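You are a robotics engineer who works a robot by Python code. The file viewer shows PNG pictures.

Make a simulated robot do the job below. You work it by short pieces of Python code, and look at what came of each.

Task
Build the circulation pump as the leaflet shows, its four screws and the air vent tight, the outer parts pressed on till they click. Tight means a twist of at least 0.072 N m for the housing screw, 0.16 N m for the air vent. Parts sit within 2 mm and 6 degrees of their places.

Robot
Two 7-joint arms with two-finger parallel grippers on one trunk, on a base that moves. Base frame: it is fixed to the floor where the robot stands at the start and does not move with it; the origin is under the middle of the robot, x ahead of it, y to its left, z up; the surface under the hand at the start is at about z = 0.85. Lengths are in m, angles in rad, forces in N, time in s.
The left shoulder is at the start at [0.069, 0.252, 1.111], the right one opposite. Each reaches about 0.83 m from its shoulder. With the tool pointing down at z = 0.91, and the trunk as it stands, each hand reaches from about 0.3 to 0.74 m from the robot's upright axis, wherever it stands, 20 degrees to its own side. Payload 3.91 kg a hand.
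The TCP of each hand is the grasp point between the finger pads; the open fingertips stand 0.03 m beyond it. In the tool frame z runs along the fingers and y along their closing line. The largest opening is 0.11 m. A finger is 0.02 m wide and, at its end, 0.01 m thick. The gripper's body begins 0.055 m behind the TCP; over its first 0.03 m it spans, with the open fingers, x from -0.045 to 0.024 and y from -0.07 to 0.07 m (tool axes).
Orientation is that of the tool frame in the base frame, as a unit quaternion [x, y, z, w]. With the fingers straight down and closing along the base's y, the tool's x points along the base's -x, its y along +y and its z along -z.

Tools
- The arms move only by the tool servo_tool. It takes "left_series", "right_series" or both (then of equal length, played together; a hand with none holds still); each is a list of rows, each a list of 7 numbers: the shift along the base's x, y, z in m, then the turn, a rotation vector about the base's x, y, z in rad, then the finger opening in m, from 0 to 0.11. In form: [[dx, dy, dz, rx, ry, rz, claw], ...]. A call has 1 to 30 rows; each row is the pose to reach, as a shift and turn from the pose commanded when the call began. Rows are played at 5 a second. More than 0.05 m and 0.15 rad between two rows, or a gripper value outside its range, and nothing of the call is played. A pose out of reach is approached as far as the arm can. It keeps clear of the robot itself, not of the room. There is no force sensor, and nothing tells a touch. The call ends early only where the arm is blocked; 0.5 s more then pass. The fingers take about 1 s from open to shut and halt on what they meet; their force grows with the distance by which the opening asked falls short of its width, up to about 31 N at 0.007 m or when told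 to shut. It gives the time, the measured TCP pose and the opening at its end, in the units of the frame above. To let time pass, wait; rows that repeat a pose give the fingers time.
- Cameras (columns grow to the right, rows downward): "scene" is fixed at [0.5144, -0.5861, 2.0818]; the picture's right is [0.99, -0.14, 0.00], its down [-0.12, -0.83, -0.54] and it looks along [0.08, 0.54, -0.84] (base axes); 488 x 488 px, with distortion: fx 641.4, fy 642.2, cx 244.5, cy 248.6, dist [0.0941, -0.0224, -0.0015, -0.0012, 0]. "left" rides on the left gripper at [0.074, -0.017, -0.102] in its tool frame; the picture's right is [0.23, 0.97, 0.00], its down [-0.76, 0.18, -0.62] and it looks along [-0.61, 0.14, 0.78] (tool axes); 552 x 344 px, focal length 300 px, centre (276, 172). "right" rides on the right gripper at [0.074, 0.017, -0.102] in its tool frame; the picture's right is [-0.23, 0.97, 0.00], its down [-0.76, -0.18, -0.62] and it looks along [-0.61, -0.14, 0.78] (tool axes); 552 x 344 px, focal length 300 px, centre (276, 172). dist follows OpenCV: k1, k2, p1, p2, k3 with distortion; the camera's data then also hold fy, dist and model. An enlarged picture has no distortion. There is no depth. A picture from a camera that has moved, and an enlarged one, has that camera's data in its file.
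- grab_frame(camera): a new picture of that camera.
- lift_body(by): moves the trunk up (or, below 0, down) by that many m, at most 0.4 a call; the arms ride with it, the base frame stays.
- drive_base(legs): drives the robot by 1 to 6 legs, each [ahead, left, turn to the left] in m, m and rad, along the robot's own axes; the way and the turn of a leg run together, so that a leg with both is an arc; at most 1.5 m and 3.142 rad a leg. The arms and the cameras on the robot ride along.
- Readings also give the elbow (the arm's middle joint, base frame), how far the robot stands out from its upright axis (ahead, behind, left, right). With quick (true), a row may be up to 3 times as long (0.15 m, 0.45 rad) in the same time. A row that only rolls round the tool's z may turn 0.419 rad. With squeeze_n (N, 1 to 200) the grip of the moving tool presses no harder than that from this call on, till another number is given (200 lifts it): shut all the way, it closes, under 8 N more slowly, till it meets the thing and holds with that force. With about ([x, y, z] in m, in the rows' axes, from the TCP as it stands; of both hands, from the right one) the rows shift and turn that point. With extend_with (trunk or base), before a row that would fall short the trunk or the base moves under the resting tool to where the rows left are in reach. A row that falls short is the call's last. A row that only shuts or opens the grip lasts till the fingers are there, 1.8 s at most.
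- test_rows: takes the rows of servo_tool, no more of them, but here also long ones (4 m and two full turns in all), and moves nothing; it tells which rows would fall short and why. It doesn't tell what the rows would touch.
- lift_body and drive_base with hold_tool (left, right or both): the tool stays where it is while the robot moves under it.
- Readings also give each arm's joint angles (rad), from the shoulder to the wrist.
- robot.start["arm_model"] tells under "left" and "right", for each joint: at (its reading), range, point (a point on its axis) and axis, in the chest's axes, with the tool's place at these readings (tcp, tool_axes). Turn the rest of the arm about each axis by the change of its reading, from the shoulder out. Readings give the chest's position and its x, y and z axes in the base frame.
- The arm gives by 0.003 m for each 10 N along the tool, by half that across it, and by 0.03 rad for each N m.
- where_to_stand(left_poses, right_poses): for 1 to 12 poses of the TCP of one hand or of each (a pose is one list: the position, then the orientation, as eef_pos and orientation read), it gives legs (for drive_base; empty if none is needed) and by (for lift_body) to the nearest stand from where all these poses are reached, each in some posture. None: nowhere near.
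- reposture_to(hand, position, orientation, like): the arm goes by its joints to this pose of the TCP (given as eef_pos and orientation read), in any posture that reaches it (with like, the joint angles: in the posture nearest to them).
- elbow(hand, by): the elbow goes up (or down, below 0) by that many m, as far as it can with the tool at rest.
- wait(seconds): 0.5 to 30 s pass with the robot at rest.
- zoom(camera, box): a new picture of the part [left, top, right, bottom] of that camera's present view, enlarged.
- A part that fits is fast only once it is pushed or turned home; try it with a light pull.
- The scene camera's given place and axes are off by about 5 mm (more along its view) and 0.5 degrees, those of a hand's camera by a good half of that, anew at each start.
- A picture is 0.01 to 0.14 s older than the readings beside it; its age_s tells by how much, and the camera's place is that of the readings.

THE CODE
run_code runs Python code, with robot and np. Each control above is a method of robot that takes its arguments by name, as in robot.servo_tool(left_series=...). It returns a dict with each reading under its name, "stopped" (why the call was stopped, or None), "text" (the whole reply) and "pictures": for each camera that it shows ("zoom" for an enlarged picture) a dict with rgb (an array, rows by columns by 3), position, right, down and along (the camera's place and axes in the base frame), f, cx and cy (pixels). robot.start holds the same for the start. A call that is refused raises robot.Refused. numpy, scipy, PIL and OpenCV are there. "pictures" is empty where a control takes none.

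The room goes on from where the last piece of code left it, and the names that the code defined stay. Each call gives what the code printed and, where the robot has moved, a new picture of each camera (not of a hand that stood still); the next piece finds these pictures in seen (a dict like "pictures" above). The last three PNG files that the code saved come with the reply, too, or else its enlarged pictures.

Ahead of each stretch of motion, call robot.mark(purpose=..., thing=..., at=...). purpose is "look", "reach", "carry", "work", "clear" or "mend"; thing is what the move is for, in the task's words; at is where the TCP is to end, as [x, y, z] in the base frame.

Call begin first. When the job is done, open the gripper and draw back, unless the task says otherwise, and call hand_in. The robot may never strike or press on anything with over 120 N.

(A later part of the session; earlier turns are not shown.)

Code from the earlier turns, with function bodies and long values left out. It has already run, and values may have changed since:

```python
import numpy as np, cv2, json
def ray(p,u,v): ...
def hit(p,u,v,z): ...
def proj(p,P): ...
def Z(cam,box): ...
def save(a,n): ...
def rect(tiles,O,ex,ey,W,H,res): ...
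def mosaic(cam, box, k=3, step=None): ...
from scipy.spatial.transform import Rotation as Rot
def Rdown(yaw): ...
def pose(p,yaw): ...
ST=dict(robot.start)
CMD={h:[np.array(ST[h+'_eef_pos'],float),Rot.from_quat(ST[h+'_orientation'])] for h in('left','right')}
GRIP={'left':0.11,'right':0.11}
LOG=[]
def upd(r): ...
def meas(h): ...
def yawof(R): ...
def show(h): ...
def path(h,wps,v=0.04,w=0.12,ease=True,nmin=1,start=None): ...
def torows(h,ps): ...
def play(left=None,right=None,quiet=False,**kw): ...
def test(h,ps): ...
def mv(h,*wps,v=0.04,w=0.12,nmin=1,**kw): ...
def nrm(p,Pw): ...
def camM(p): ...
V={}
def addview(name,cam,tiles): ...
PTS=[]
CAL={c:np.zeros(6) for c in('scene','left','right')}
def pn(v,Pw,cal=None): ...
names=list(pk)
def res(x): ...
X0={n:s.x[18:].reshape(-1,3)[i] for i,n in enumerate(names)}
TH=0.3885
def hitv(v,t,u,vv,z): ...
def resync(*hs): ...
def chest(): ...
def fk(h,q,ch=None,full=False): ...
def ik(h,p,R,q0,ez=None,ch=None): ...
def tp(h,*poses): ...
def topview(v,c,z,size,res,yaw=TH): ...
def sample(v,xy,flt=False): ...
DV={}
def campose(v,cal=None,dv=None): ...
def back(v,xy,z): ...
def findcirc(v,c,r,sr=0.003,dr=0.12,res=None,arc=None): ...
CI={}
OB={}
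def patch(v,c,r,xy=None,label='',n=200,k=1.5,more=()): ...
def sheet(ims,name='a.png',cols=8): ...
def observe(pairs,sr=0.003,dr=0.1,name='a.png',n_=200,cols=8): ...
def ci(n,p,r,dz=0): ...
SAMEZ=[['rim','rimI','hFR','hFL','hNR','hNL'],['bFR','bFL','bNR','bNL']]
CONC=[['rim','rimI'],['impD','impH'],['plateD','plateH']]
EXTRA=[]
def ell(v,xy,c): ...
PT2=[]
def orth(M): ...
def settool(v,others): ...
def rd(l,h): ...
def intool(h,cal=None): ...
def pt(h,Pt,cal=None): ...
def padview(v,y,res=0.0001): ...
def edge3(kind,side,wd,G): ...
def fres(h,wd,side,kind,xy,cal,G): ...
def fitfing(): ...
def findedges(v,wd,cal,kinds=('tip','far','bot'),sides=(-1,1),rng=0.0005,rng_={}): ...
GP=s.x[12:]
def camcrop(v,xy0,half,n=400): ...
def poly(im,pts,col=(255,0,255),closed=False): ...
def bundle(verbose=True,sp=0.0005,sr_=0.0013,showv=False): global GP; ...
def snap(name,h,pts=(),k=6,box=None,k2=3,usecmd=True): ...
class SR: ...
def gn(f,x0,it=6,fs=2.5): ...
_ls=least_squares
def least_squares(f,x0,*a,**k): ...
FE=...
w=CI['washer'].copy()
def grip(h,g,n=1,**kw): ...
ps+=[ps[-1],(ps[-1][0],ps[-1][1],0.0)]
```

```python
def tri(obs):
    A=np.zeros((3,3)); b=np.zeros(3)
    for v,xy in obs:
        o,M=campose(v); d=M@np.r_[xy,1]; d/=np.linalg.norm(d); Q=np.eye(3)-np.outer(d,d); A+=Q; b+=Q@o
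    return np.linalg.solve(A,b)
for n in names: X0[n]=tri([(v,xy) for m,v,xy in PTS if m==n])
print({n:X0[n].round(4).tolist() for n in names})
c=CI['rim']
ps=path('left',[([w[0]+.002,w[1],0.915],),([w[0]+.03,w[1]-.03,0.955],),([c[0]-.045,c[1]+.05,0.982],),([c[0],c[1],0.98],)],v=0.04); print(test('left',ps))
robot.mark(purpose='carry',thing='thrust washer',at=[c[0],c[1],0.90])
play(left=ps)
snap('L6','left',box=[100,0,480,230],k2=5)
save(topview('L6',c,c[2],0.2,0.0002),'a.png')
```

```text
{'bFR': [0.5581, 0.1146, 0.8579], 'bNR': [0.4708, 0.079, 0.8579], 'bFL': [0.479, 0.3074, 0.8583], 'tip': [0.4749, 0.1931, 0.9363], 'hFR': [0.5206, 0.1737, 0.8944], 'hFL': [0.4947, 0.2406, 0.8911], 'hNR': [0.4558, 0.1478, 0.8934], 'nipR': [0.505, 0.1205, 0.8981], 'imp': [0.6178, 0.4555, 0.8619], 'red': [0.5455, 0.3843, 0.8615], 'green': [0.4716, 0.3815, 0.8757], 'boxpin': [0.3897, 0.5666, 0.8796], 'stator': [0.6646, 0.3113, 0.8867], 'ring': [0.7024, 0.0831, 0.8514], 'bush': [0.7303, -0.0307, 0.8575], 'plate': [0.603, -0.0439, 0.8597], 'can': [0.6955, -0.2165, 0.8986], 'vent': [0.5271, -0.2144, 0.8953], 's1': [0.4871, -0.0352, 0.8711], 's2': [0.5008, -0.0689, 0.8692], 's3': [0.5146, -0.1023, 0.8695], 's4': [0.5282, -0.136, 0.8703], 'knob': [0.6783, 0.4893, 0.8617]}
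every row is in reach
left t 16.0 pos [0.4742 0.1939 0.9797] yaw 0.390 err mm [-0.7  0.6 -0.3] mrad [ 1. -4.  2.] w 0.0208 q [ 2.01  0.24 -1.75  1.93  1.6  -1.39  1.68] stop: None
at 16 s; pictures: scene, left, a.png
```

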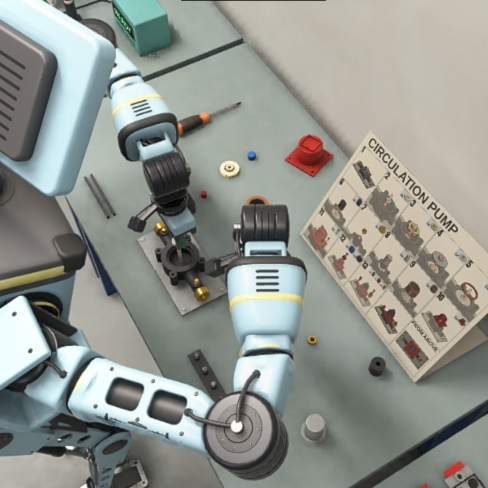

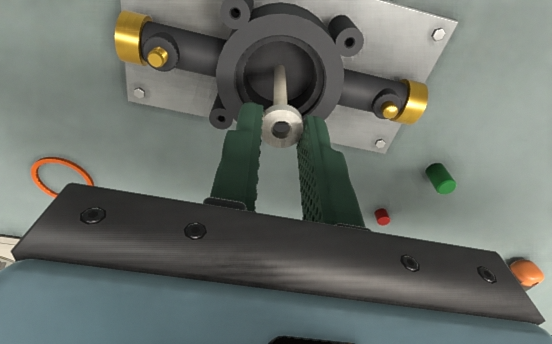

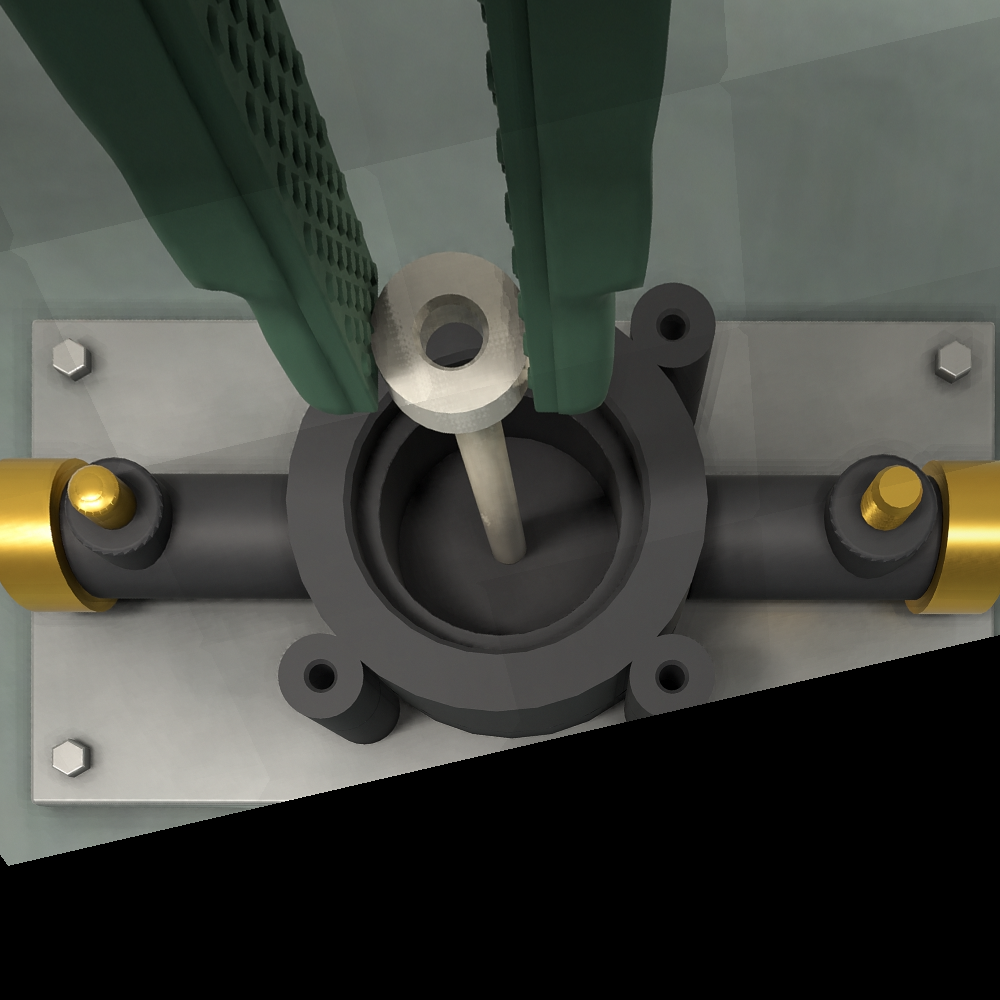

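```python
c=CI['rim']
ci('floor',[c[0],c[1],0.870],.0248); ci('ledge',[c[0],c[1],0.888],.025); ci('nipR',X0['nipR'],.0042)
CONC[0]+=['floor','ledge']
observe(dict(rim='L6',rimI='L6',hFR='L6',hNR='L6',hNL='L6',floor='L6 S',ledge='L6 S',nipR='L6 S R0'),sr=0.0015,dr=0.04,n_=260,cols=6)
def inhand(v,zt,r,x0=0,y0=0,sr=0.003,dr=0.06,arc=None):
    """circle of a held part at tool depth zt: returns centre in tool axes, radius"""
    p,R=V[v]['tool']; d=DV.get(v,np.zeros(6)); o,M=campose(v); ot,Mt=intool(V[v]['cam']); Rw=M@Mt.T; pw=o-Rw@ot
    f=findcirc(v,pw+Rw@np.array([x0,y0,zt]),r,sr,dr,arc=arc)
    if f is None: print('none'); return None
    d=np.c_[f['xy'],np.ones(len(f['xy']))]@Mt.T; q=ot[:2]+d[:,:2]*((zt-ot[2])/d[:,2])[:,None]
    s=least_squares(lambda p:np.hypot(*(q-p[:2]).T)-p[2],[x0,y0,r],loss='soft_l1',f_scale=1e-4,x_scale=1e-3)
    print('in hand',v,'z %.1f'%(zt*1000),(s.x*1000).round(2),'share %.2f rms %.2f'%(f['share'],f['rms']*1000)); f['t']=s.x; return f
def toolpose(v):
    o,M=campose(v); ot,Mt=intool(V[v]['cam']); Rw=M@Mt.T; return o-Rw@ot,Rot.from_matrix(Rw)
f5=inhand('L5',0.0259,.0111); f6=inhand('L6',0.0259,.0111)
```

```text
rim L6 [-0.33  0.58] r 42.06 rms 0.11 share 0.60
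rimI L6 [-0.31  0.54] r 30.71 rms 0.08 share 0.81
hFR L6 [-0.27  0.35] r 8.51 rms 0.02 share 0.79
hNR L6 [-0.48  0.43] r 8.53 rms 0.03 share 0.54
hNL L6 [-0.44  0.71] r 8.52 rms 0.03 share 0.82
floor L6 [-1.11 -0.07] r 24.52 rms 0.10 share 0.44
floor S [ 0.2 -2.2] r 25.16 rms 0.08 share 0.40
ledge L6 [-0.86  0.14] r 24.90 rms 0.08 share 0.80
ledge S [ 0.03 -0.95] r 24.95 rms 0.09 share 0.85
nipR L6 [0.48 0.35] r 4.06 rms 0.04 share 0.86
nipR S [-0.57  2.17] r 4.06 rms 0.04 share 1.00
nipR R0 [0.56 1.36] r 4.06 rms 0.06 share 1.00
in hand L5 z 25.9 [ 0.69  0.26 11.1 ] share 0.73 rms 0.03
in hand L6 z 25.9 [ 0.69  0.27 11.08] share 0.71 rms 0.03
at 16 s; pictures: a.png
```

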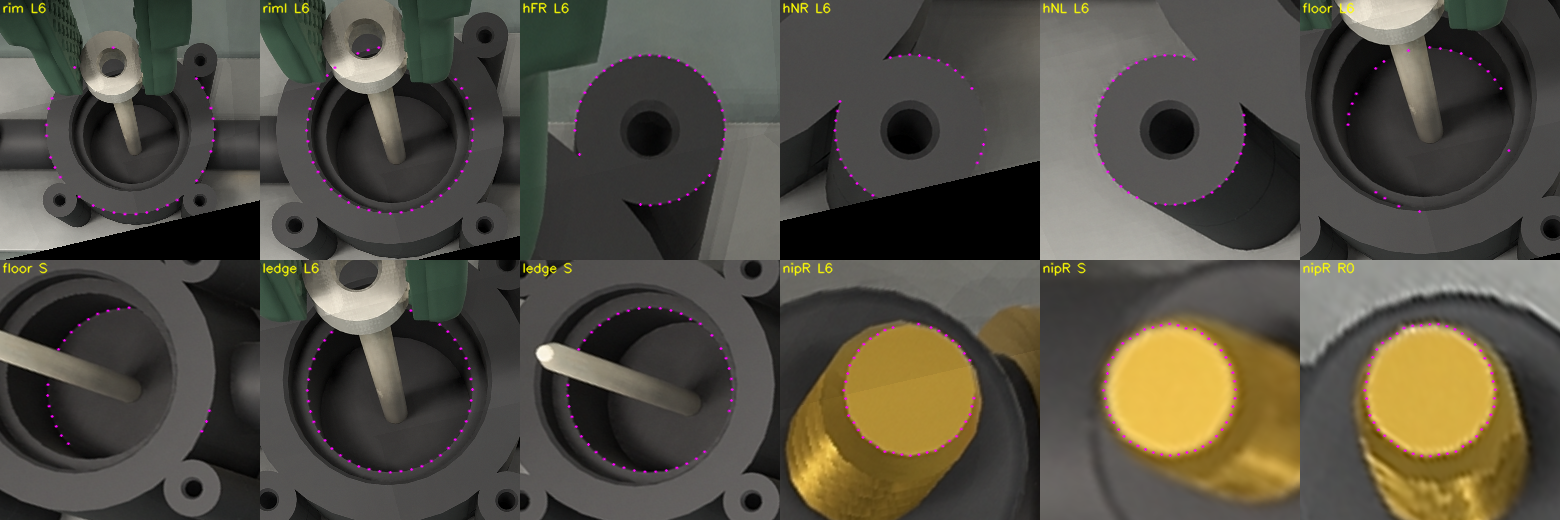

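```python
bundle(['rim','rimI','ledge','floor','nipR','hFL','hFR','hNL','hNR','washer'],showv=True)
f6=inhand('L6',0.0259,.0111); p,R=toolpose('L6'); wc=p+R.apply([f6['t'][0],f6['t'][1],0.0259])
print('tool',p,'cmd',CMD['left'][0],(R*CMD['left'][1].inv()).as_rotvec(),'washer',wc,'off',(CI['rim'][:2]-wc[:2])*1000)
```

```text
cost 14.6 n 161 G [ 9.13  1.21 29.43  0.74]
scene [ 1.7 -5.4 -2.   4.5 -5.9  1.8] sd [2.4 2.5 2.3 1.8 1.7 1. ]
left [-1.9  1.  -4.9  3.4 -3.7 -1.7] sd [0.3 0.4 0.3 1.8 1.5 0.5]
right [-0.7  1.7 -1.1 -0.6  0.1  0.7] sd [0.3 0.3 0.3 1.9 1.5 0.5]
L0 [ 0.1  0.1  0.4  0.5 -0.5 -1. ]
L2 [ 0.  -0.   0.1  0.  -0.2 -0.3]
L3 [-0.3 -0.6 -0.3 -0.8  0.7 -0.7]
L4 [-0.   0.5  0.2  0.5 -0.1  0.2]
L6 [ 0.2 -0.2 -0.2 -0.6 -0.2  0.8]
R0 [-0.1  0.3 -0.2 -0.2 -0.   1.3]
R2 [-0.1 -0.1  0.  -0.1  0.2 -0.1]
rim [474.63 193.42 894.06  41.94] sd [0.4 0.3 0.7 0.2]
rimI [474.63 193.42 894.06  30.63] sd [0.4 0.3 0.7 0.1]
ledge [474.62 193.41 886.79  25.  ] sd [0.4 0.3 0.7 0.1]
floor [474.63 193.42 867.23  24.92] sd [0.4 0.3 0.9 0.3]
nipR [504.15 121.08 901.25   4.02] sd [0.5 0.3 0.7 0.1]
hFL [493.81 239.07 894.06   8.49] sd [0.5 0.4 0.7 0.1]
hFR [520.31 174.18 894.06   8.5 ] sd [0.5 0.4 0.7 0.1]
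hNL [428.94 212.6  894.06   8.51] sd [0.4 0.3 0.7 0.1]
hNR [455.43 147.77 894.05   8.53] sd [0.4 0.3 0.7 0.1]
washer [315.23 371.59 864.07  11.08] sd [0.4 0.4 0.9 0.1]
in hand L6 z 25.9 [ 0.69  0.27 11.09] share 0.73 rms 0.03
tool [0.47475129 0.19356614 0.9796302 ] cmd [0.47494443 0.19330833 0.98      ] [ 0.00020756 -0.00194643  0.00191906] washer [0.47406436 0.19355667 0.95372881] off [ 0.56371749 -0.14021164]
at 16 s; pictures: none, as the robot has not moved
```

```python
C=CI['rim'][:2].copy()
xy=CMD['left'][0][:2]+[0.0005,-0.0001]
ps=path('left',[([*xy,0.974],)],nmin=1)+path('left',[([*xy,0.955],)],v=0.007,ease=False,start=(np.r_[xy,0.974],CMD['left'][1],0))
ps+=path('left',[([*xy,0.8994],)],v=0.016,start=ps[-1])
robot.mark(purpose='carry',thing='thrust washer',at=[*xy,0.8994])
play(left=ps)
snap('L7','left',box=[130,30,440,230],k2=4)
save(topview('L7',C,0.8725,0.12,0.00015),'a.png'); f=inhand('L7',0.0259,.0111)
```

```text
left t 18.1 pos [0.4749 0.1955 0.8993] yaw 0.390 err mm [-0.5  2.3 -0.1] mrad [ 3. -4.  2.] w 0.0208 q [ 1.87  0.21 -1.87  1.87  1.44 -1.29  1.68] stop: None
in hand L7 z 25.9 [ 0.73  0.26 11.07] share 0.48 rms 0.03
at 18 s; pictures: scene, left, a.png
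```

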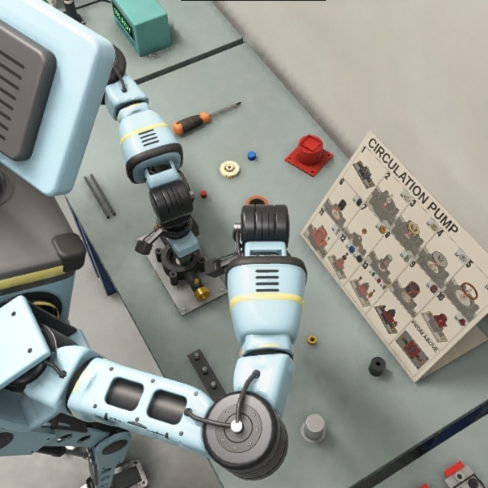

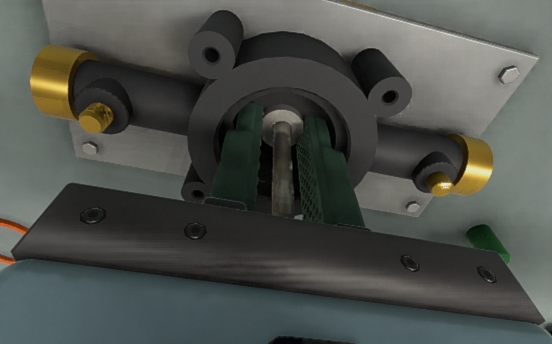

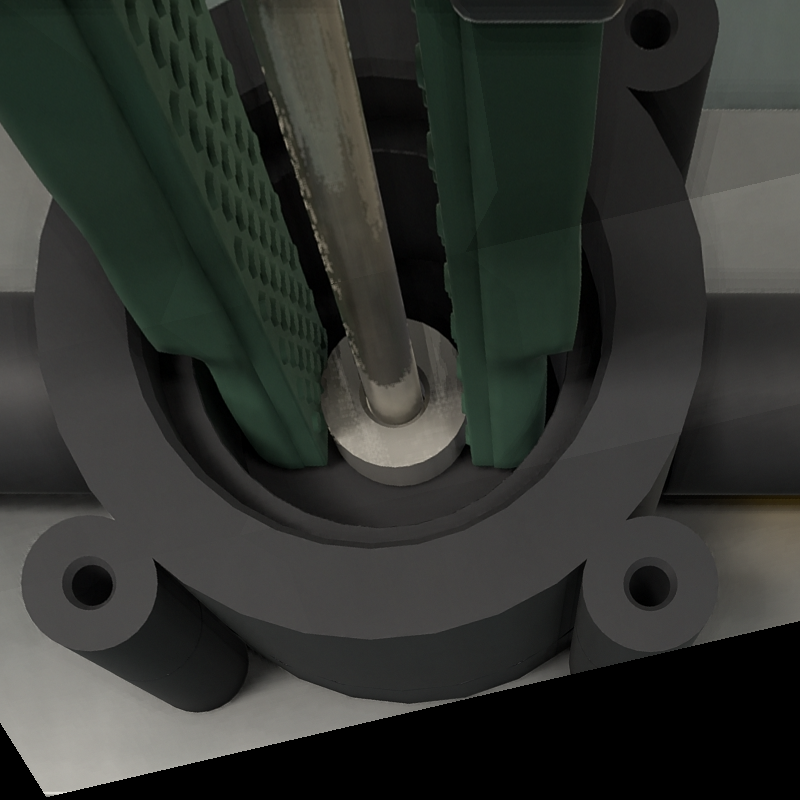

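```python
robot.mark(purpose='clear',thing='thrust washer',at=[*C,0.972])
p=CMD['left'][0].copy(); R=CMD['left'][1]
ps=[(p,R,0.0248)]; ps+=path('left',[([p[0],p[1],0.972],)],v=0.03,start=ps[-1])
play(left=ps)
snap('L8','left',box=[130,0,440,200],k2=4)
save(topview('L8',C,0.8725,0.12,0.0002),'b.png')
I=CI['impH'].copy()
ps=path('left',[([p[0]+.03,p[1]+.04,0.98],None,0.03),([I[0]-.01,I[1]-.02,0.94],None,0.032),([I[0],I[1],0.905],None,0.032)]); print(test('left',ps))
robot.mark(purpose='reach',thing='impeller',at=[I[0],I[1],0.889])
play(left=ps)
snap('L9','left',box=[0,0,552,230],k2=4)
save(topview('L9',I,I[2],0.07,0.0001),'a.png')
```

```text
left t 20.1 pos [0.4768 0.1938 0.9727] yaw 0.390 err mm [1.4 0.6 0.7] mrad [4. 3. 2.] w 0.0306 q [ 1.99  0.23 -1.76  1.91  1.59 -1.38  1.67] stop: None
every row is in reach
left t 22.7 pos [0.6171 0.4569 0.9069] yaw 0.390 err mm [-0.4  1.3  1.9] mrad [-2. -0.  2.] w 0.0311 q [ 1.85  0.41 -1.8   1.13  1.63 -1.32  0.71] stop: None
at 23 s; pictures: scene, left, b.png, a.png
```

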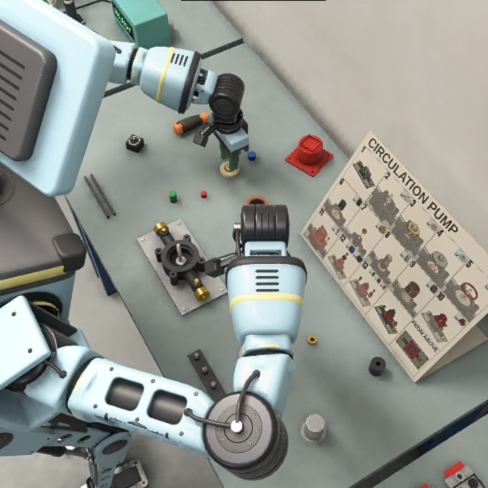

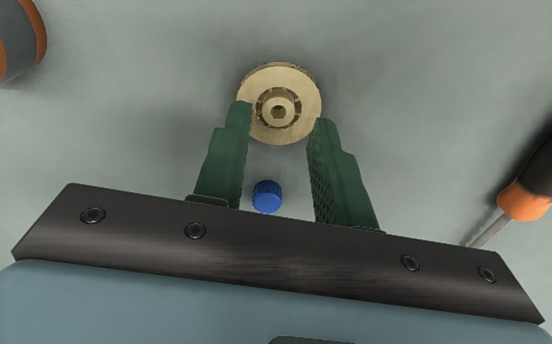

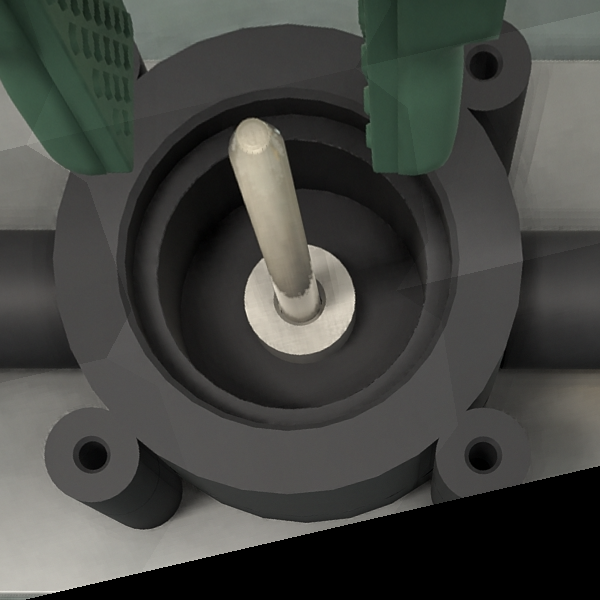

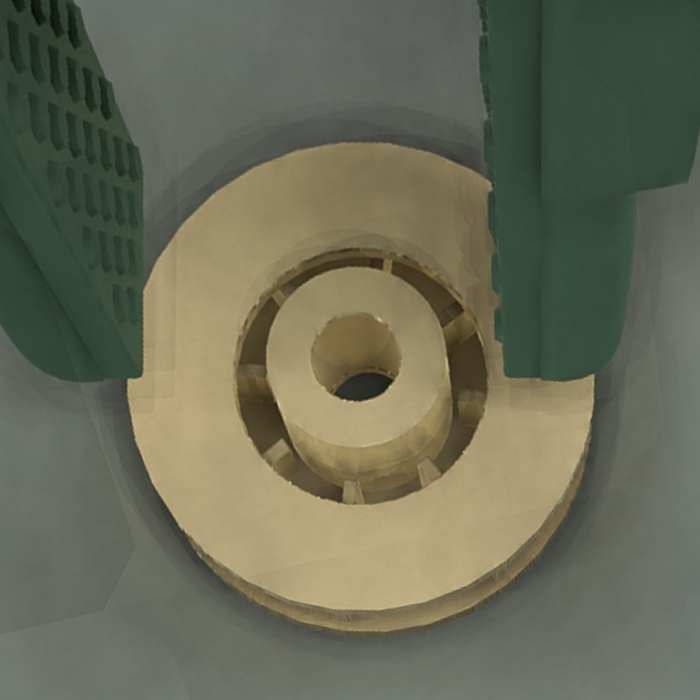

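```python
ci('washerIn',[*C,0.8725],.0111); ci('tipc',[*C,0.9363],.0024); CONC[0]+=['tipc']; ci('knob',X0['knob'],.0095)
observe(dict(washerIn='L8',hFR='L8 L7',hNL='L8 L7',hNR='L7',rimI='L8',nipR='L7',impD='L9',impH='L9',tipc='S L8'),sr=0.002,dr=0.05,n_=260,cols=6)
OB.pop(('tipc','L8'),None)
bundle(['rim','washerIn','impD','impH','tipc'],showv=True)
p,R=toolpose('L9'); print(p,CMD['left'][0])
```

```text
washerIn L8 [0.1  0.09] r 11.11 rms 0.02 share 0.86
hFR L8 [-0.34 -0.13] r 8.51 rms 0.02 share 0.46
hFR L7 [0.06 0.46] r 8.52 rms 0.03 share 0.42
hNL L8 [-0.45 -0.11] r 8.50 rms 0.03 share 0.84
hNL L7 [-0.45  0.79] r 8.55 rms 0.02 share 0.81
hNR L7 [-0.3   0.29] r 8.55 rms 0.03 share 0.68
rimI L8 [-0.83 -0.43] r 29.26 rms 0.08 share 0.70
nipR L7 none
impD L9 [-0.45 -0.86] r 24.02 rms 0.07 share 0.79
impH L9 [-0.42 -0.85] r 9.03 rms 0.03 share 0.80
tipc S [-0.03  0.36] r 2.49 rms 0.08 share 0.95
tipc L8 [-0.36  0.05] r 2.53 rms 0.04 share 0.42
cost 42.9 n 187 G [ 9.13  1.22 29.43  0.74]
scene [ 1.3 -5.7 -0.8  4.3 -6.   2.2] sd [2.1 2.3 2.  1.7 1.5 0.8]
left [-1.8  1.1 -4.9  3.9 -4.2 -1.7] sd [0.2 0.3 0.3 1.5 1.3 0.5]
right [-0.7  1.8 -1.1  0.2 -0.   0.6] sd [0.2 0.3 0.3 1.7 1.4 0.5]
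L0 [ 0.1  0.1  0.3  0.4 -0.4 -1.1]
L2 [ 0.  -0.1  0.  -0.1  0.  -0.5]
L3 [-0.3 -0.7 -0.2 -0.9  0.8 -0.9]
L4 [-0.   0.4  0.1  0.5 -0.1  0.2]
L6 [ 0.  -0.2 -0.1 -0.7  0.1  0.6]
L7 [ 0.3 -0.3 -0.5 -0.4 -0.2 -0.1]
L8 [ 0.2  0.   0.4  0.3 -0.5  0.4]
L9 [-0.   0.4  0.2  0.4 -0.1  0.2]
R0 [-0.1  0.3 -0.2 -0.3 -0.1  1.2]
R2 [-0.2 -0.  -0.   0.2  0.6 -0.1]
rim [474.25 193.27 894.38  41.89] sd [0.3 0.2 0.5 0.1]
washerIn [475.07 193.7  872.5   11.13] sd [14.8 11.4 50.   2.7]
impD [617.09 455.25 858.31  24.06] sd [0.5 0.4 0.7 0.1]
impH [617.09 455.25 862.28   9.05] sd [0.5 0.4 0.7 0.1]
tipc [474.25 193.27 937.15   2.49] sd [0.3 0.3 0.6 0.2]
  big ('hFR', 'L8') [0.34 0.09 0.02]
  big ('rimI', 'L8') [-0.18 -0.16 -0.8 ]
[0.61738956 0.45672479 0.90619342] [0.61753876 0.45564951 0.905     ]
at 23 s; pictures: a.png
```

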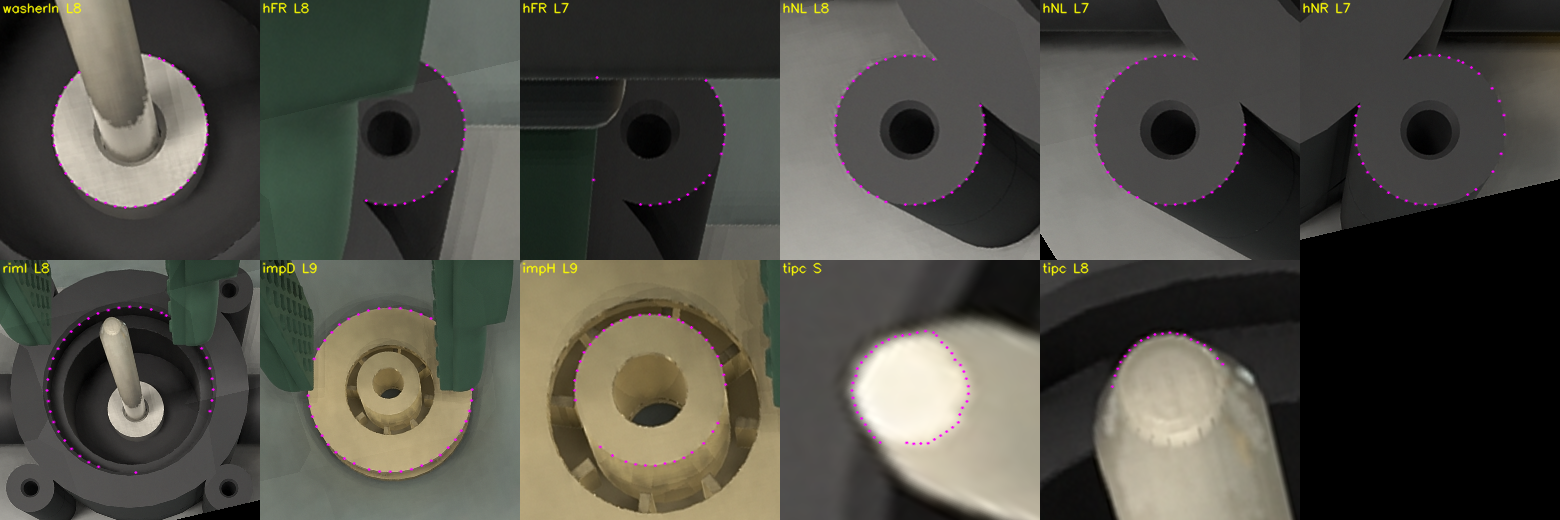

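```python
for k in[('rimI','L8'),('hFR','L8'),('washerIn','L8')]: OB.pop(k,None)
I=CI['impH'].copy(); p,R=toolpose('L9'); d=I[:2]-p[:2]
xy=CMD['left'][0][:2]+0.8*d
robot.mark(purpose='reach',thing='impeller',at=[*xy,0.8884])
ps=path('left',[([*xy,0.8884],None,0.028)],nmin=2); ps+=[ps[-1],(ps[-1][0],ps[-1][1],0.0)]
play(left=ps)
snap('L10','left',pts=[I[:3]],k=3)
zt=toolpose('L10')[0][2]-CI['impD'][2]; print(toolpose('L10')[0])
f=inhand('L10',zt,.02406); f=inhand('L10',zt-.004,.00905)
save(topview('L10',I,I[2],0.06,0.0001),'a.png')
```

```text
left t 24.0 pos [0.6169 0.4557 0.8881] yaw 0.392 err mm [-0.4  1.2 -0.3] mrad [-0.  2.  4.] w 0.0166 q [ 1.82  0.4  -1.8   1.11  1.61 -1.29  0.71] stop: None
[0.61757759 0.45512054 0.8885131 ]
in hand L10 z 30.2 [ 0.83 -0.11 23.9 ] share 0.65 rms 0.07
in hand L10 z 26.2 [ 0.85 -0.1   8.97] share 0.67 rms 0.04
at 24 s; pictures: scene, left, a.png
```

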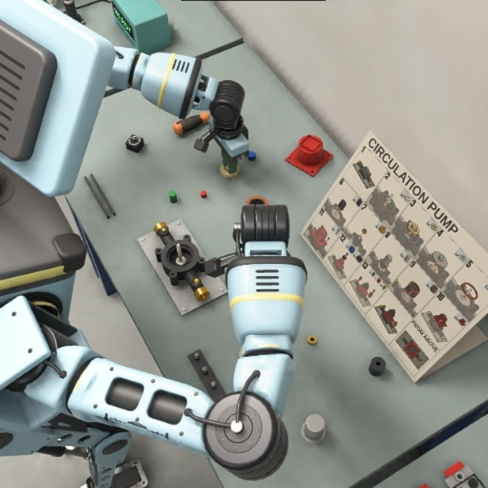

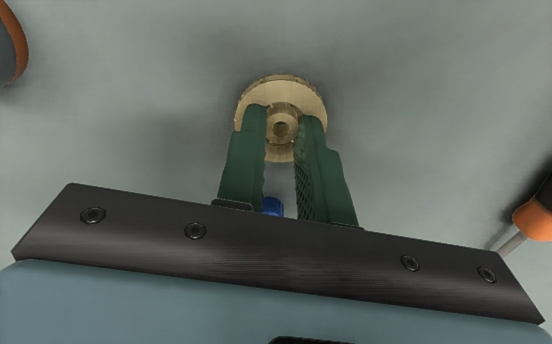

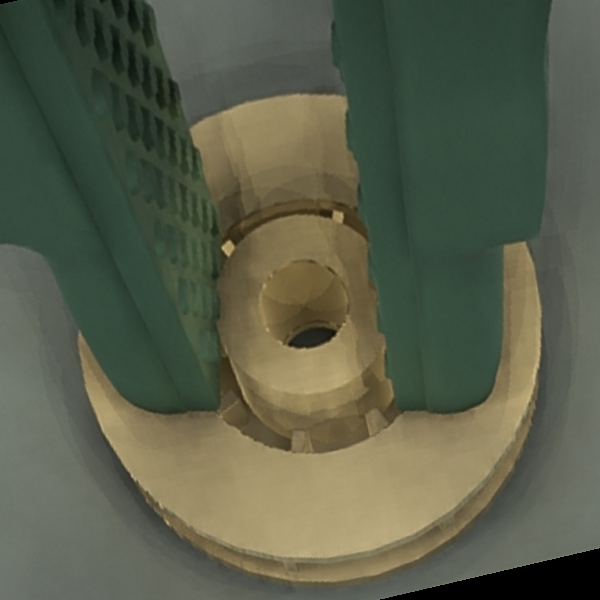

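```python
C=CI['rim'][:2].copy(); p=CMD['left'][0]
ps=path('left',[([p[0],p[1],0.91],),([p[0]-.03,p[1]-.05,0.965],),([C[0]+.03,C[1]+.05,0.987],),([C[0]+.0004,C[1],0.985],)],v=0.04)
robot.mark(purpose='carry',thing='impeller',at=[*C,0.914])
play(left=ps)
snap('L11','left',box=[100,0,480,230],k2=5)
save(topview('L11',C,0.894,0.2,0.00025),'b.png')
def locate(v,ns,sr=0.002,dr=0.03,show=True,name='a.png'):
    """fit this view's pose to known circles"""
    obs=[]; ims=[]
    for n in ns.split():
        c=CI[n]; f=findcirc(v,c[:3],c[3],sr,dr)
        if f is None or f['share']<0.4: print(n,'skip'); continue
        obs.append((n,f)); ims.append(patch(v,f['c'],f['r'],f['xy'],n,200))
    def g(d):
        o,M=campose(v,None,{v:d}); out=[d[:3]/0.0007,d[3:]/0.0013]
        for n,f in obs:
            r_=np.c_[f['xy'],np.ones(len(f['xy']))]@M.T; q=o[:2]+r_[:,:2]*((CI[n][2]-o[2])/r_[:,2])[:,None]
            out.append((np.hypot(*(q-CI[n][:2]).T)-CI[n][3])/0.0004)
        return np.concatenate(out)
    s=_ls(g,np.zeros(6),x_scale=1e-3,loss='soft_l1',f_scale=1.0); DV[v]=s.x
    p,R=toolpose(v); h=V[v]['cam']
    print(v,'dv',(s.x*1000).round(2),'rms %.2f'%(np.sqrt(np.mean(s.fun[6:]**2))*0.4),'tool',p.round(4),'tool-cmd',((p-CMD[h][0])*1000).round(2),((R*CMD[h][1].inv()).as_rotvec()*1000).round(1))
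    if show and ims: sheet(ims,name)
    return p,R
def held(v,z0,r,**k):
    """centre of a held circle of known radius; depth from its apparent size"""
    f=inhand(v,z0,r,**k); ot=intool(V[v]['cam'])[0]; s=r/f['t'][2]; q=ot+(np.r_[f['t'][:2],z0]-ot)*s
    print('  by size:',(q*1000).round(2)); return q
p,R=locate('L11','hNL hNR nipR rim')
q=held('L11',0.0311,.02406); q2=held('L11',0.0271,.00905)
print('off',(C-(p+R.apply(q))[:2])*1000)
```

```text
left t 26.5 pos [0.4747 0.1931 0.9852] yaw 0.392 err mm [ 0.1 -0.2  0.2] mrad [-0.  2.  4.] w 0.0166 q [ 2.02  0.24 -1.74  1.92  1.61 -1.4   1.67] stop: None
L11 dv [ 0.03 -0.17  0.72  0.13  0.01 -0.69] rms 0.06 tool [0.4752 0.1934 0.986 ] tool-cmd [0.53 0.15 0.98] [-0.3  1.1  1.4]
in hand L11 z 31.1 [3.400e-01 2.000e-02 2.408e+01] share 0.56 rms 0.09
  by size: [ 0.4   0.   30.99]
in hand L11 z 27.1 [0.3  0.07 9.05] share 0.67 rms 0.03
  by size: [ 0.29  0.08 27.12]
off [-0.52141344  0.00617013]
at 26 s; pictures: scene, left, b.png, a.png
```

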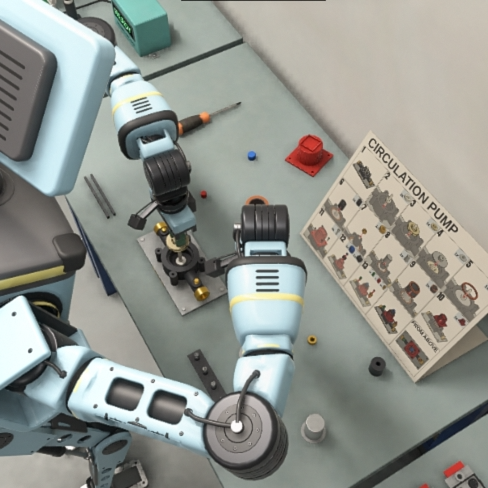

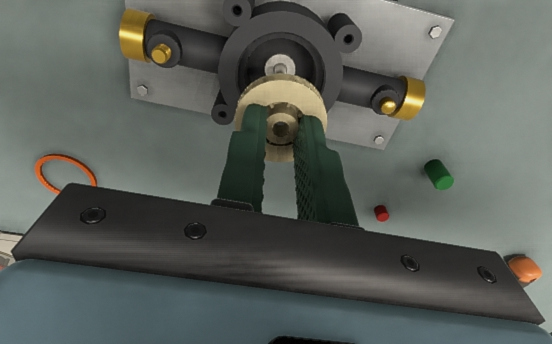

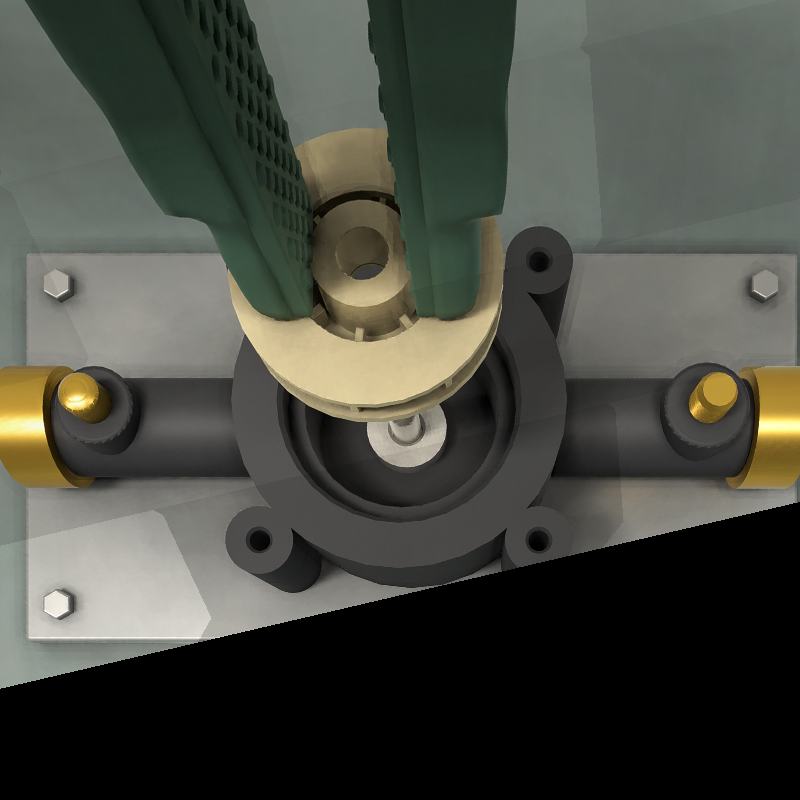

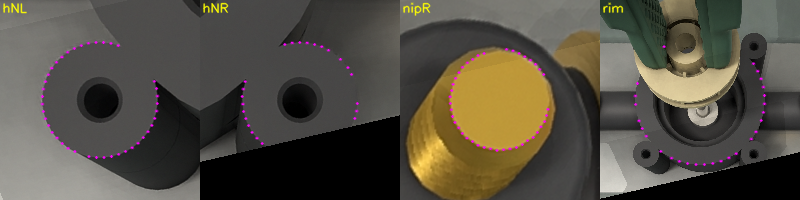

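```python
def lower(h,xy,z1,z2,z3,v1=0.007,v2=0.016):
    R=CMD[h][1]; g=GRIP[h]
    ps=path(h,[([*xy,z1],)],nmin=1); ps+=path(h,[([*xy,z2],)],v=v1,ease=False,start=ps[-1])
    if z3 is not None: ps+=path(h,[([*xy,z3],)],v=v2,start=ps[-1])
    return ps
xy=CMD['left'][0][:2]+[-0.0005,0]
play(left=lower('left',xy,0.981,0.962,0.9137))
snap('L12','left',box=[130,30,440,230],k2=4)
p,R=locate('L12','hNL hNR',show=False); q2=held('L12',0.0271,.00905); print(p+R.apply(q2))
save(topview('L12',C,0.8865,0.12,0.00015),'a.png')
```

```text
left t 28.6 pos [0.4741 0.1934 0.9135] yaw 0.390 err mm [-0.   0.1 -0.2] mrad [-0.  2.  2.] w 0.0166 q [ 1.91  0.22 -1.85  1.88  1.48 -1.3   1.68] stop: None
L12 dv [ 0.52  0.12  0.59  0.11 -0.25 -0.15] rms 0.03 tool [0.4747 0.1936 0.9142] tool-cmd [0.59 0.28 0.45] [-0.5  1.3  1. ]
in hand L12 z 27.1 [0.33 0.03 9.03] share 0.54 rms 0.03
  by size: [ 0.2   0.06 27.34]
[0.47449722 0.19352114 0.88681657]
at 29 s; pictures: scene, left, a.png
```

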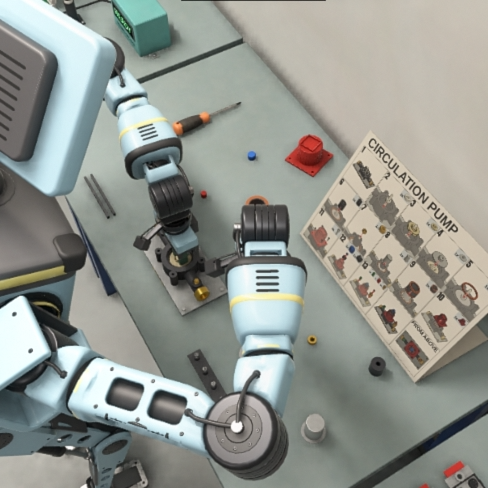

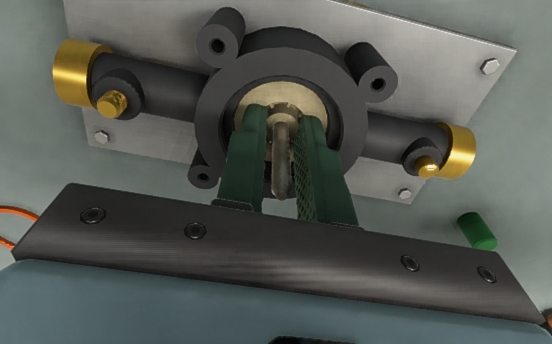

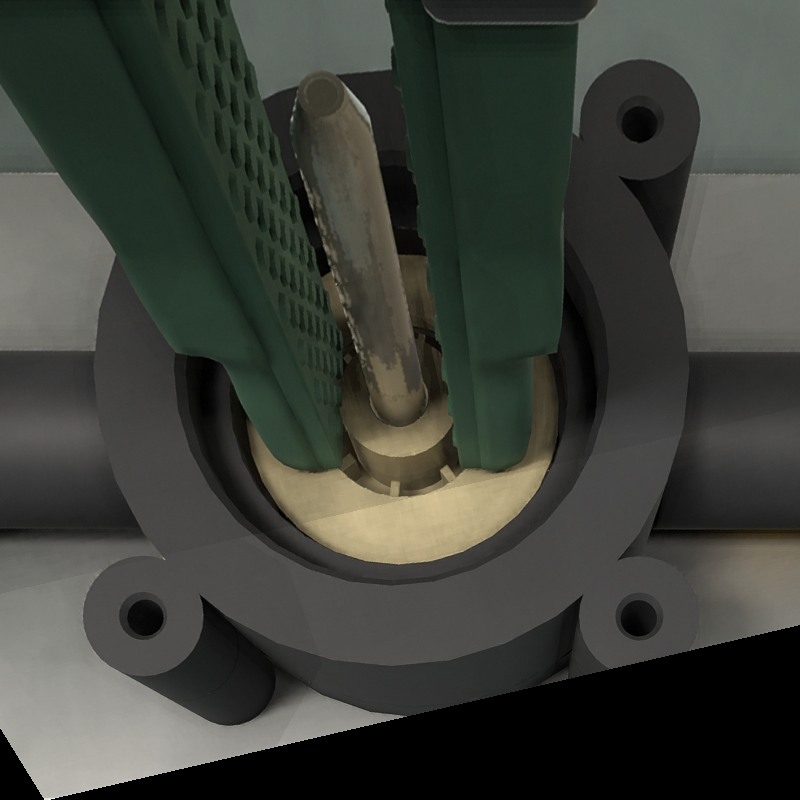

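```python
rs=[rd(l,'right') for l in LOG[2:]]; pr=np.mean([a for a,b in rs],0); Rr=Rot.concatenate([b for a,b in rs]).mean()
print(pr,np.std([a for a,b in rs],0),(Rr*Rdown(TH).inv()).as_rotvec())
CMD['right']=[pr,Rr]
robot.mark(purpose='clear',thing='impeller',at=[*C,0.975])
p=CMD['left'][0].copy(); R=CMD['left'][1]
ps=[(p,R,0.026)]; ps+=path('left',[([p[0],p[1],0.972],),([p[0]+.02,p[1]+.03,0.99],),([0.61,0.38,1.02],None,0.075)],v=0.04,start=ps[-1])
play(left=ps)
snap('L13','left',box=[0,0,552,230],k2=4)
Pl=CI['plateH'].copy()
robot.mark(purpose='reach',thing='bearing plate',at=[Pl[0],Pl[1],0.883])
ps=path('right',[([Pl[0],Pl[1],0.905],Rdown(TH),0.032)]); print(test('right',ps))
play(right=ps)
snap('R3','right',box=[0,0,552,230],k2=4)
observe(dict(plateD='R3',plateH='R3',stator='L13'),sr=0.003,dr=0.04,n_=400)
FE+=findedges('R3',ST['right_width'],CAL,('tip','far','bot'),sides=(-1,),rng=0.001)+findedges('R3',ST['right_width'],CAL,('bot',),sides=(1,),rng=0.001)
bundle(['plateD','plateH','ring','stator','rim']); print(toolpose('R3')[0]-CMD['right'][0])
```

```text
[ 0.61851818 -0.03315455  1.09930909] [0.000703   0.00062721 0.00055996] [-0.00178691 -0.00127806  0.00197655]
left t 31.4 pos [0.6102 0.3811 1.0204] yaw 0.387 err mm [0.2 1.1 0.4] mrad [-2.  2. -2.] w 0.0751 q [ 2.04  0.38 -1.72  1.34  1.7  -1.49  0.93] stop: None
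every row is in reach
right t 33.1 pos [ 0.6027 -0.0426  0.9048] yaw 0.392 err mm [ 0.5  0.7 -0.2] mrad [-3.  4.  4.] w 0.0317 q [ 1.86  1.02 -1.86  2.1  -1.76  1.3  -2.04] stop: None
plateD R3 [-0.14 -0.9 ] r 29.10 rms 0.06 share 0.75
plateH R3 [-0.15 -0.9 ] r 9.03 rms 0.03 share 1.00
stator L13 [-0.28  0.05] r 27.08 rms 0.08 share 0.92
R3 -1 tip [np.float64(-0.24), np.float64(-0.22)] sd 0.43 g 9.3
R3 -1 far [np.float64(-0.65), np.float64(-0.69)] sd 0.27 g 7.0
R3 -1 bot [np.float64(0.04), np.float64(0.04)] sd 0.02 g 17.6
R3 1 bot [np.float64(0.04), np.float64(0.04)] sd 0.02 g 24.6
cost 72.6 n 198 G [ 9.13  1.51 29.46  0.78]
scene [ 1.6 -8.2 -1.9  2.5 -6.3  3.1] sd [2.1 2.3 1.7 1.6 1.4 0.8]
left [-1.3  1.4 -5.7  5.1 -6.7 -2. ] sd [0.2 0.3 0.3 1.5 1.2 0.5]
right [-0.1  1.8 -1.7 -0.4 -3.1  0. ] sd [0.2 0.3 0.3 1.7 1.3 0.5]
plateD [601.75 -43.74 853.    29.  ] sd [0.4 0.3 0.7 0.1]
plateH [601.76 -43.74 860.98   9.01] sd [0.4 0.3 0.7 0.1]
ring [700.38  82.71 853.53  28.92] sd [0.5 0.3 0.7 0.1]
stator [663.66 311.   887.76  27.08] sd [0.4 0.4 0.6 0.1]
rim [473.92 192.94 895.16  41.89] sd [0.2 0.2 0.5 0.1]
  big ('F', 17) [-0.39 -0.4 ]
[0.00048798 0.00086316 0.00015654]
at 33 s; pictures: scene, right, left, a.png
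```

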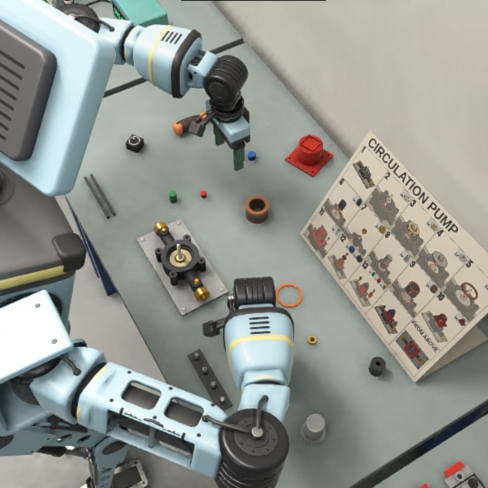

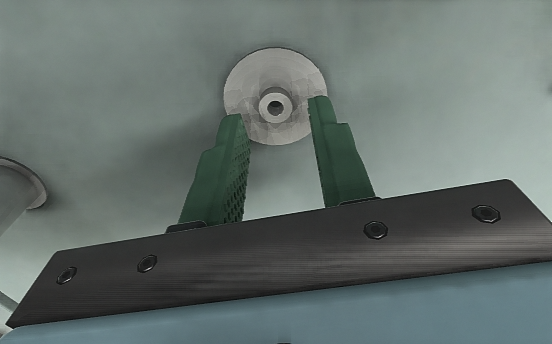

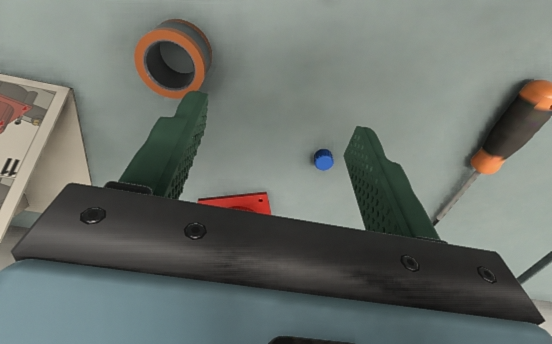

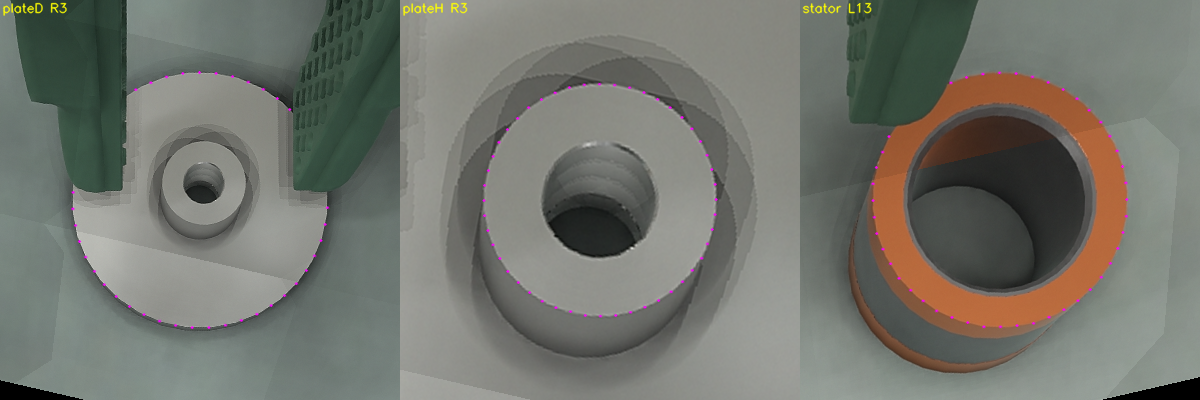

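```python
FE=FE[:16]+FE[18:]
bundle(['plateD','plateH','ring','stator','rim','ledge','tipc'])
Pl=CI['plateH'].copy(); p,R=toolpose('R3'); e=p-CMD['right'][0]; print(e)
zg=CI['plateD'][2]+0.0302+0.001-e[2]; xy=Pl[:2]-e[:2]
robot.mark(purpose='reach',thing='bearing plate',at=[*xy,zg])
ps=path('right',[([*xy,zg],None,0.028)],nmin=2); ps+=[ps[-1],(ps[-1][0],ps[-1][1],0.0)]
play(right=ps)
C=CI['rim'][:2].copy(); p=CMD['right'][0]
ps=path('right',[([p[0],p[1],0.91],),([p[0]-.03,p[1]+.05,0.96],),([C[0]+.03,C[1]-.05,0.98],),([C[0]-e[0],C[1]-e[1],0.978],)],v=0.04); print(test('right',ps))
assert 0.015<ST['right_width']<0.019
robot.mark(purpose='carry',thing='bearing plate',at=[*C,0.92])
play(right=ps)
snap('R4','right',box=[70,0,480,230],k2=5)
save(topview('R4',C,0.894,0.2,0.00025),'b.png')
p,R=locate('R4','hNL hNR nipR rim')
q=held('R4',0.0312,CI['plateD'][3]); q2=held('R4',0.0232,CI['plateH'][3])
print('off',(C-(p+R.apply(q))[:2])*1000)
```

```text
cost 18.6 n 194 G [ 9.14  1.23 29.43  0.74]
scene [ 1.7 -6.2 -1.4  3.9 -6.2  2.5] sd [2.1 2.3 1.7 1.6 1.4 0.8]
left [-1.7  1.2 -4.9  4.2 -4.4 -1.7] sd [0.2 0.3 0.3 1.5 1.3 0.5]
right [-0.6  1.8 -1.1  0.3 -0.3  0.5] sd [0.2 0.3 0.3 1.7 1.4 0.5]
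plateD [602.19 -43.5  852.16  29.03] sd [0.4 0.3 0.7 0.1]
plateH [602.19 -43.5  860.15   9.02] sd [0.4 0.3 0.7 0.1]
ring [700.8   83.13 852.71  28.95] sd [0.5 0.3 0.7 0.1]
stator [664.01 311.57 887.05  27.09] sd [0.4 0.4 0.7 0.1]
rim [474.23 193.2  894.4   41.92] sd [0.3 0.2 0.5 0.1]
ledge [474.22 193.19 887.13  24.98] sd [0.3 0.2 0.6 0.1]
tipc [474.23 193.2  937.17   2.49] sd [0.3 0.2 0.6 0.2]
[0.00048879 0.001064   0.00011168]
right t 34.4 pos [ 0.604  -0.0441  0.8825] yaw 0.392 err mm [ 2.3  0.5 -0.7] mrad [-3.  4.  4.] w 0.0171 q [ 1.82  1.   -1.87  2.07 -1.8   1.26 -2.03] stop: None
every row is in reach
right t 36.6 pos [0.4731 0.1919 0.9778] yaw 0.390 err mm [-0.6 -0.2 -0.2] mrad [2. 0. 2.] w 0.0171 q [ 1.95  0.26 -1.7   1.94 -1.58  1.44 -1.47] stop: None
R4 dv [ 0.17  0.78  0.62 -0.17 -0.66  0.64] rms 0.08 tool [0.4742 0.193  0.979 ] tool-cmd [0.48 0.89 0.99] [ 0.8 -0.1  1.4]
in hand R4 z 31.2 [ 0.79 -0.14 29.06] share 0.47 rms 0.09
  by size: [ 0.89 -0.12 31.02]
in hand R4 z 23.2 [ 0.76 -0.13  9.02] share 0.76 rms 0.02
  by size: [ 0.76 -0.13 23.2 ]
off [0.7852197  0.59723883]
at 37 s; pictures: scene, right, b.png, a.png
```

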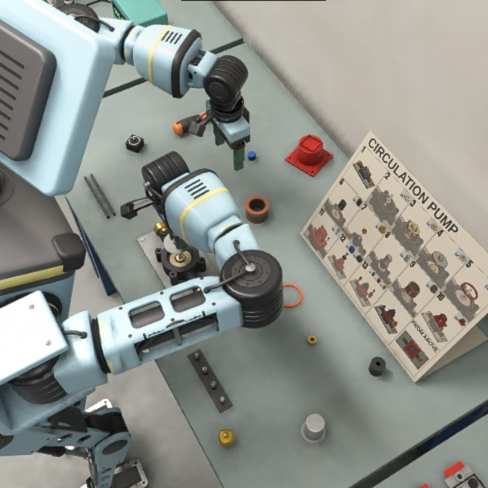

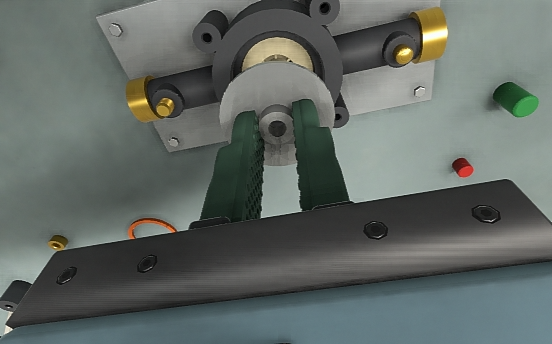

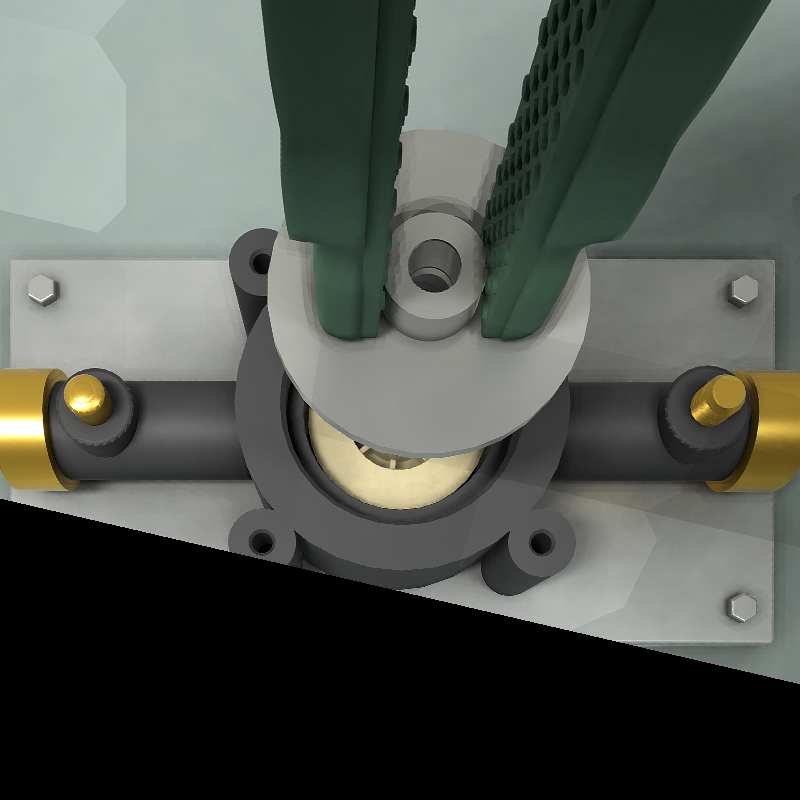

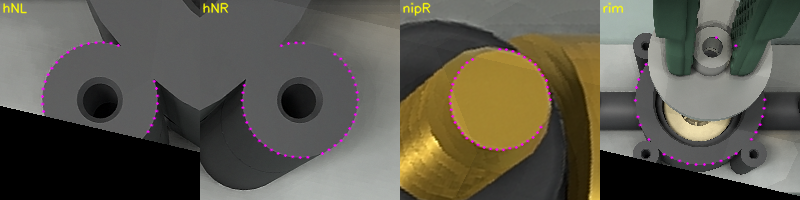

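```python
xy=CMD['right'][0][:2]+[0.0007,0.0005]
play(right=lower('right',xy,0.974,0.956,0.9207))
snap('R5','right',box=[110,30,440,230],k2=4)
p,R=locate('R5','hNL hNR',show=False); q2=held('R5',0.0232,CI['plateH'][3]); print(p+R.apply(q2))
save(topview('R5',C,0.89,0.12,0.00015),'a.png')
```

```text
right t 38.7 pos [0.4753 0.1937 0.9208] yaw 0.390 err mm [0.9 1.1 0.1] mrad [2. 0. 2.] w 0.0171 q [ 1.85  0.25 -1.78  1.9  -1.7   1.38 -1.47] stop: None
hNL skip
R5 dv [ 0.35  0.59  0.35  0.14 -0.24  0.12] rms 0.04 tool [0.4752 0.194  0.9212] tool-cmd [0.78 1.41 0.53] [1.1 0.7 1.1]
in hand R5 z 23.2 [ 0.78 -0.12  9.01] share 0.60 rms 0.03
  by size: [ 0.7  -0.14 23.33]
[0.47460589 0.19367277 0.89789619]
at 39 s; pictures: scene, right, a.png
```

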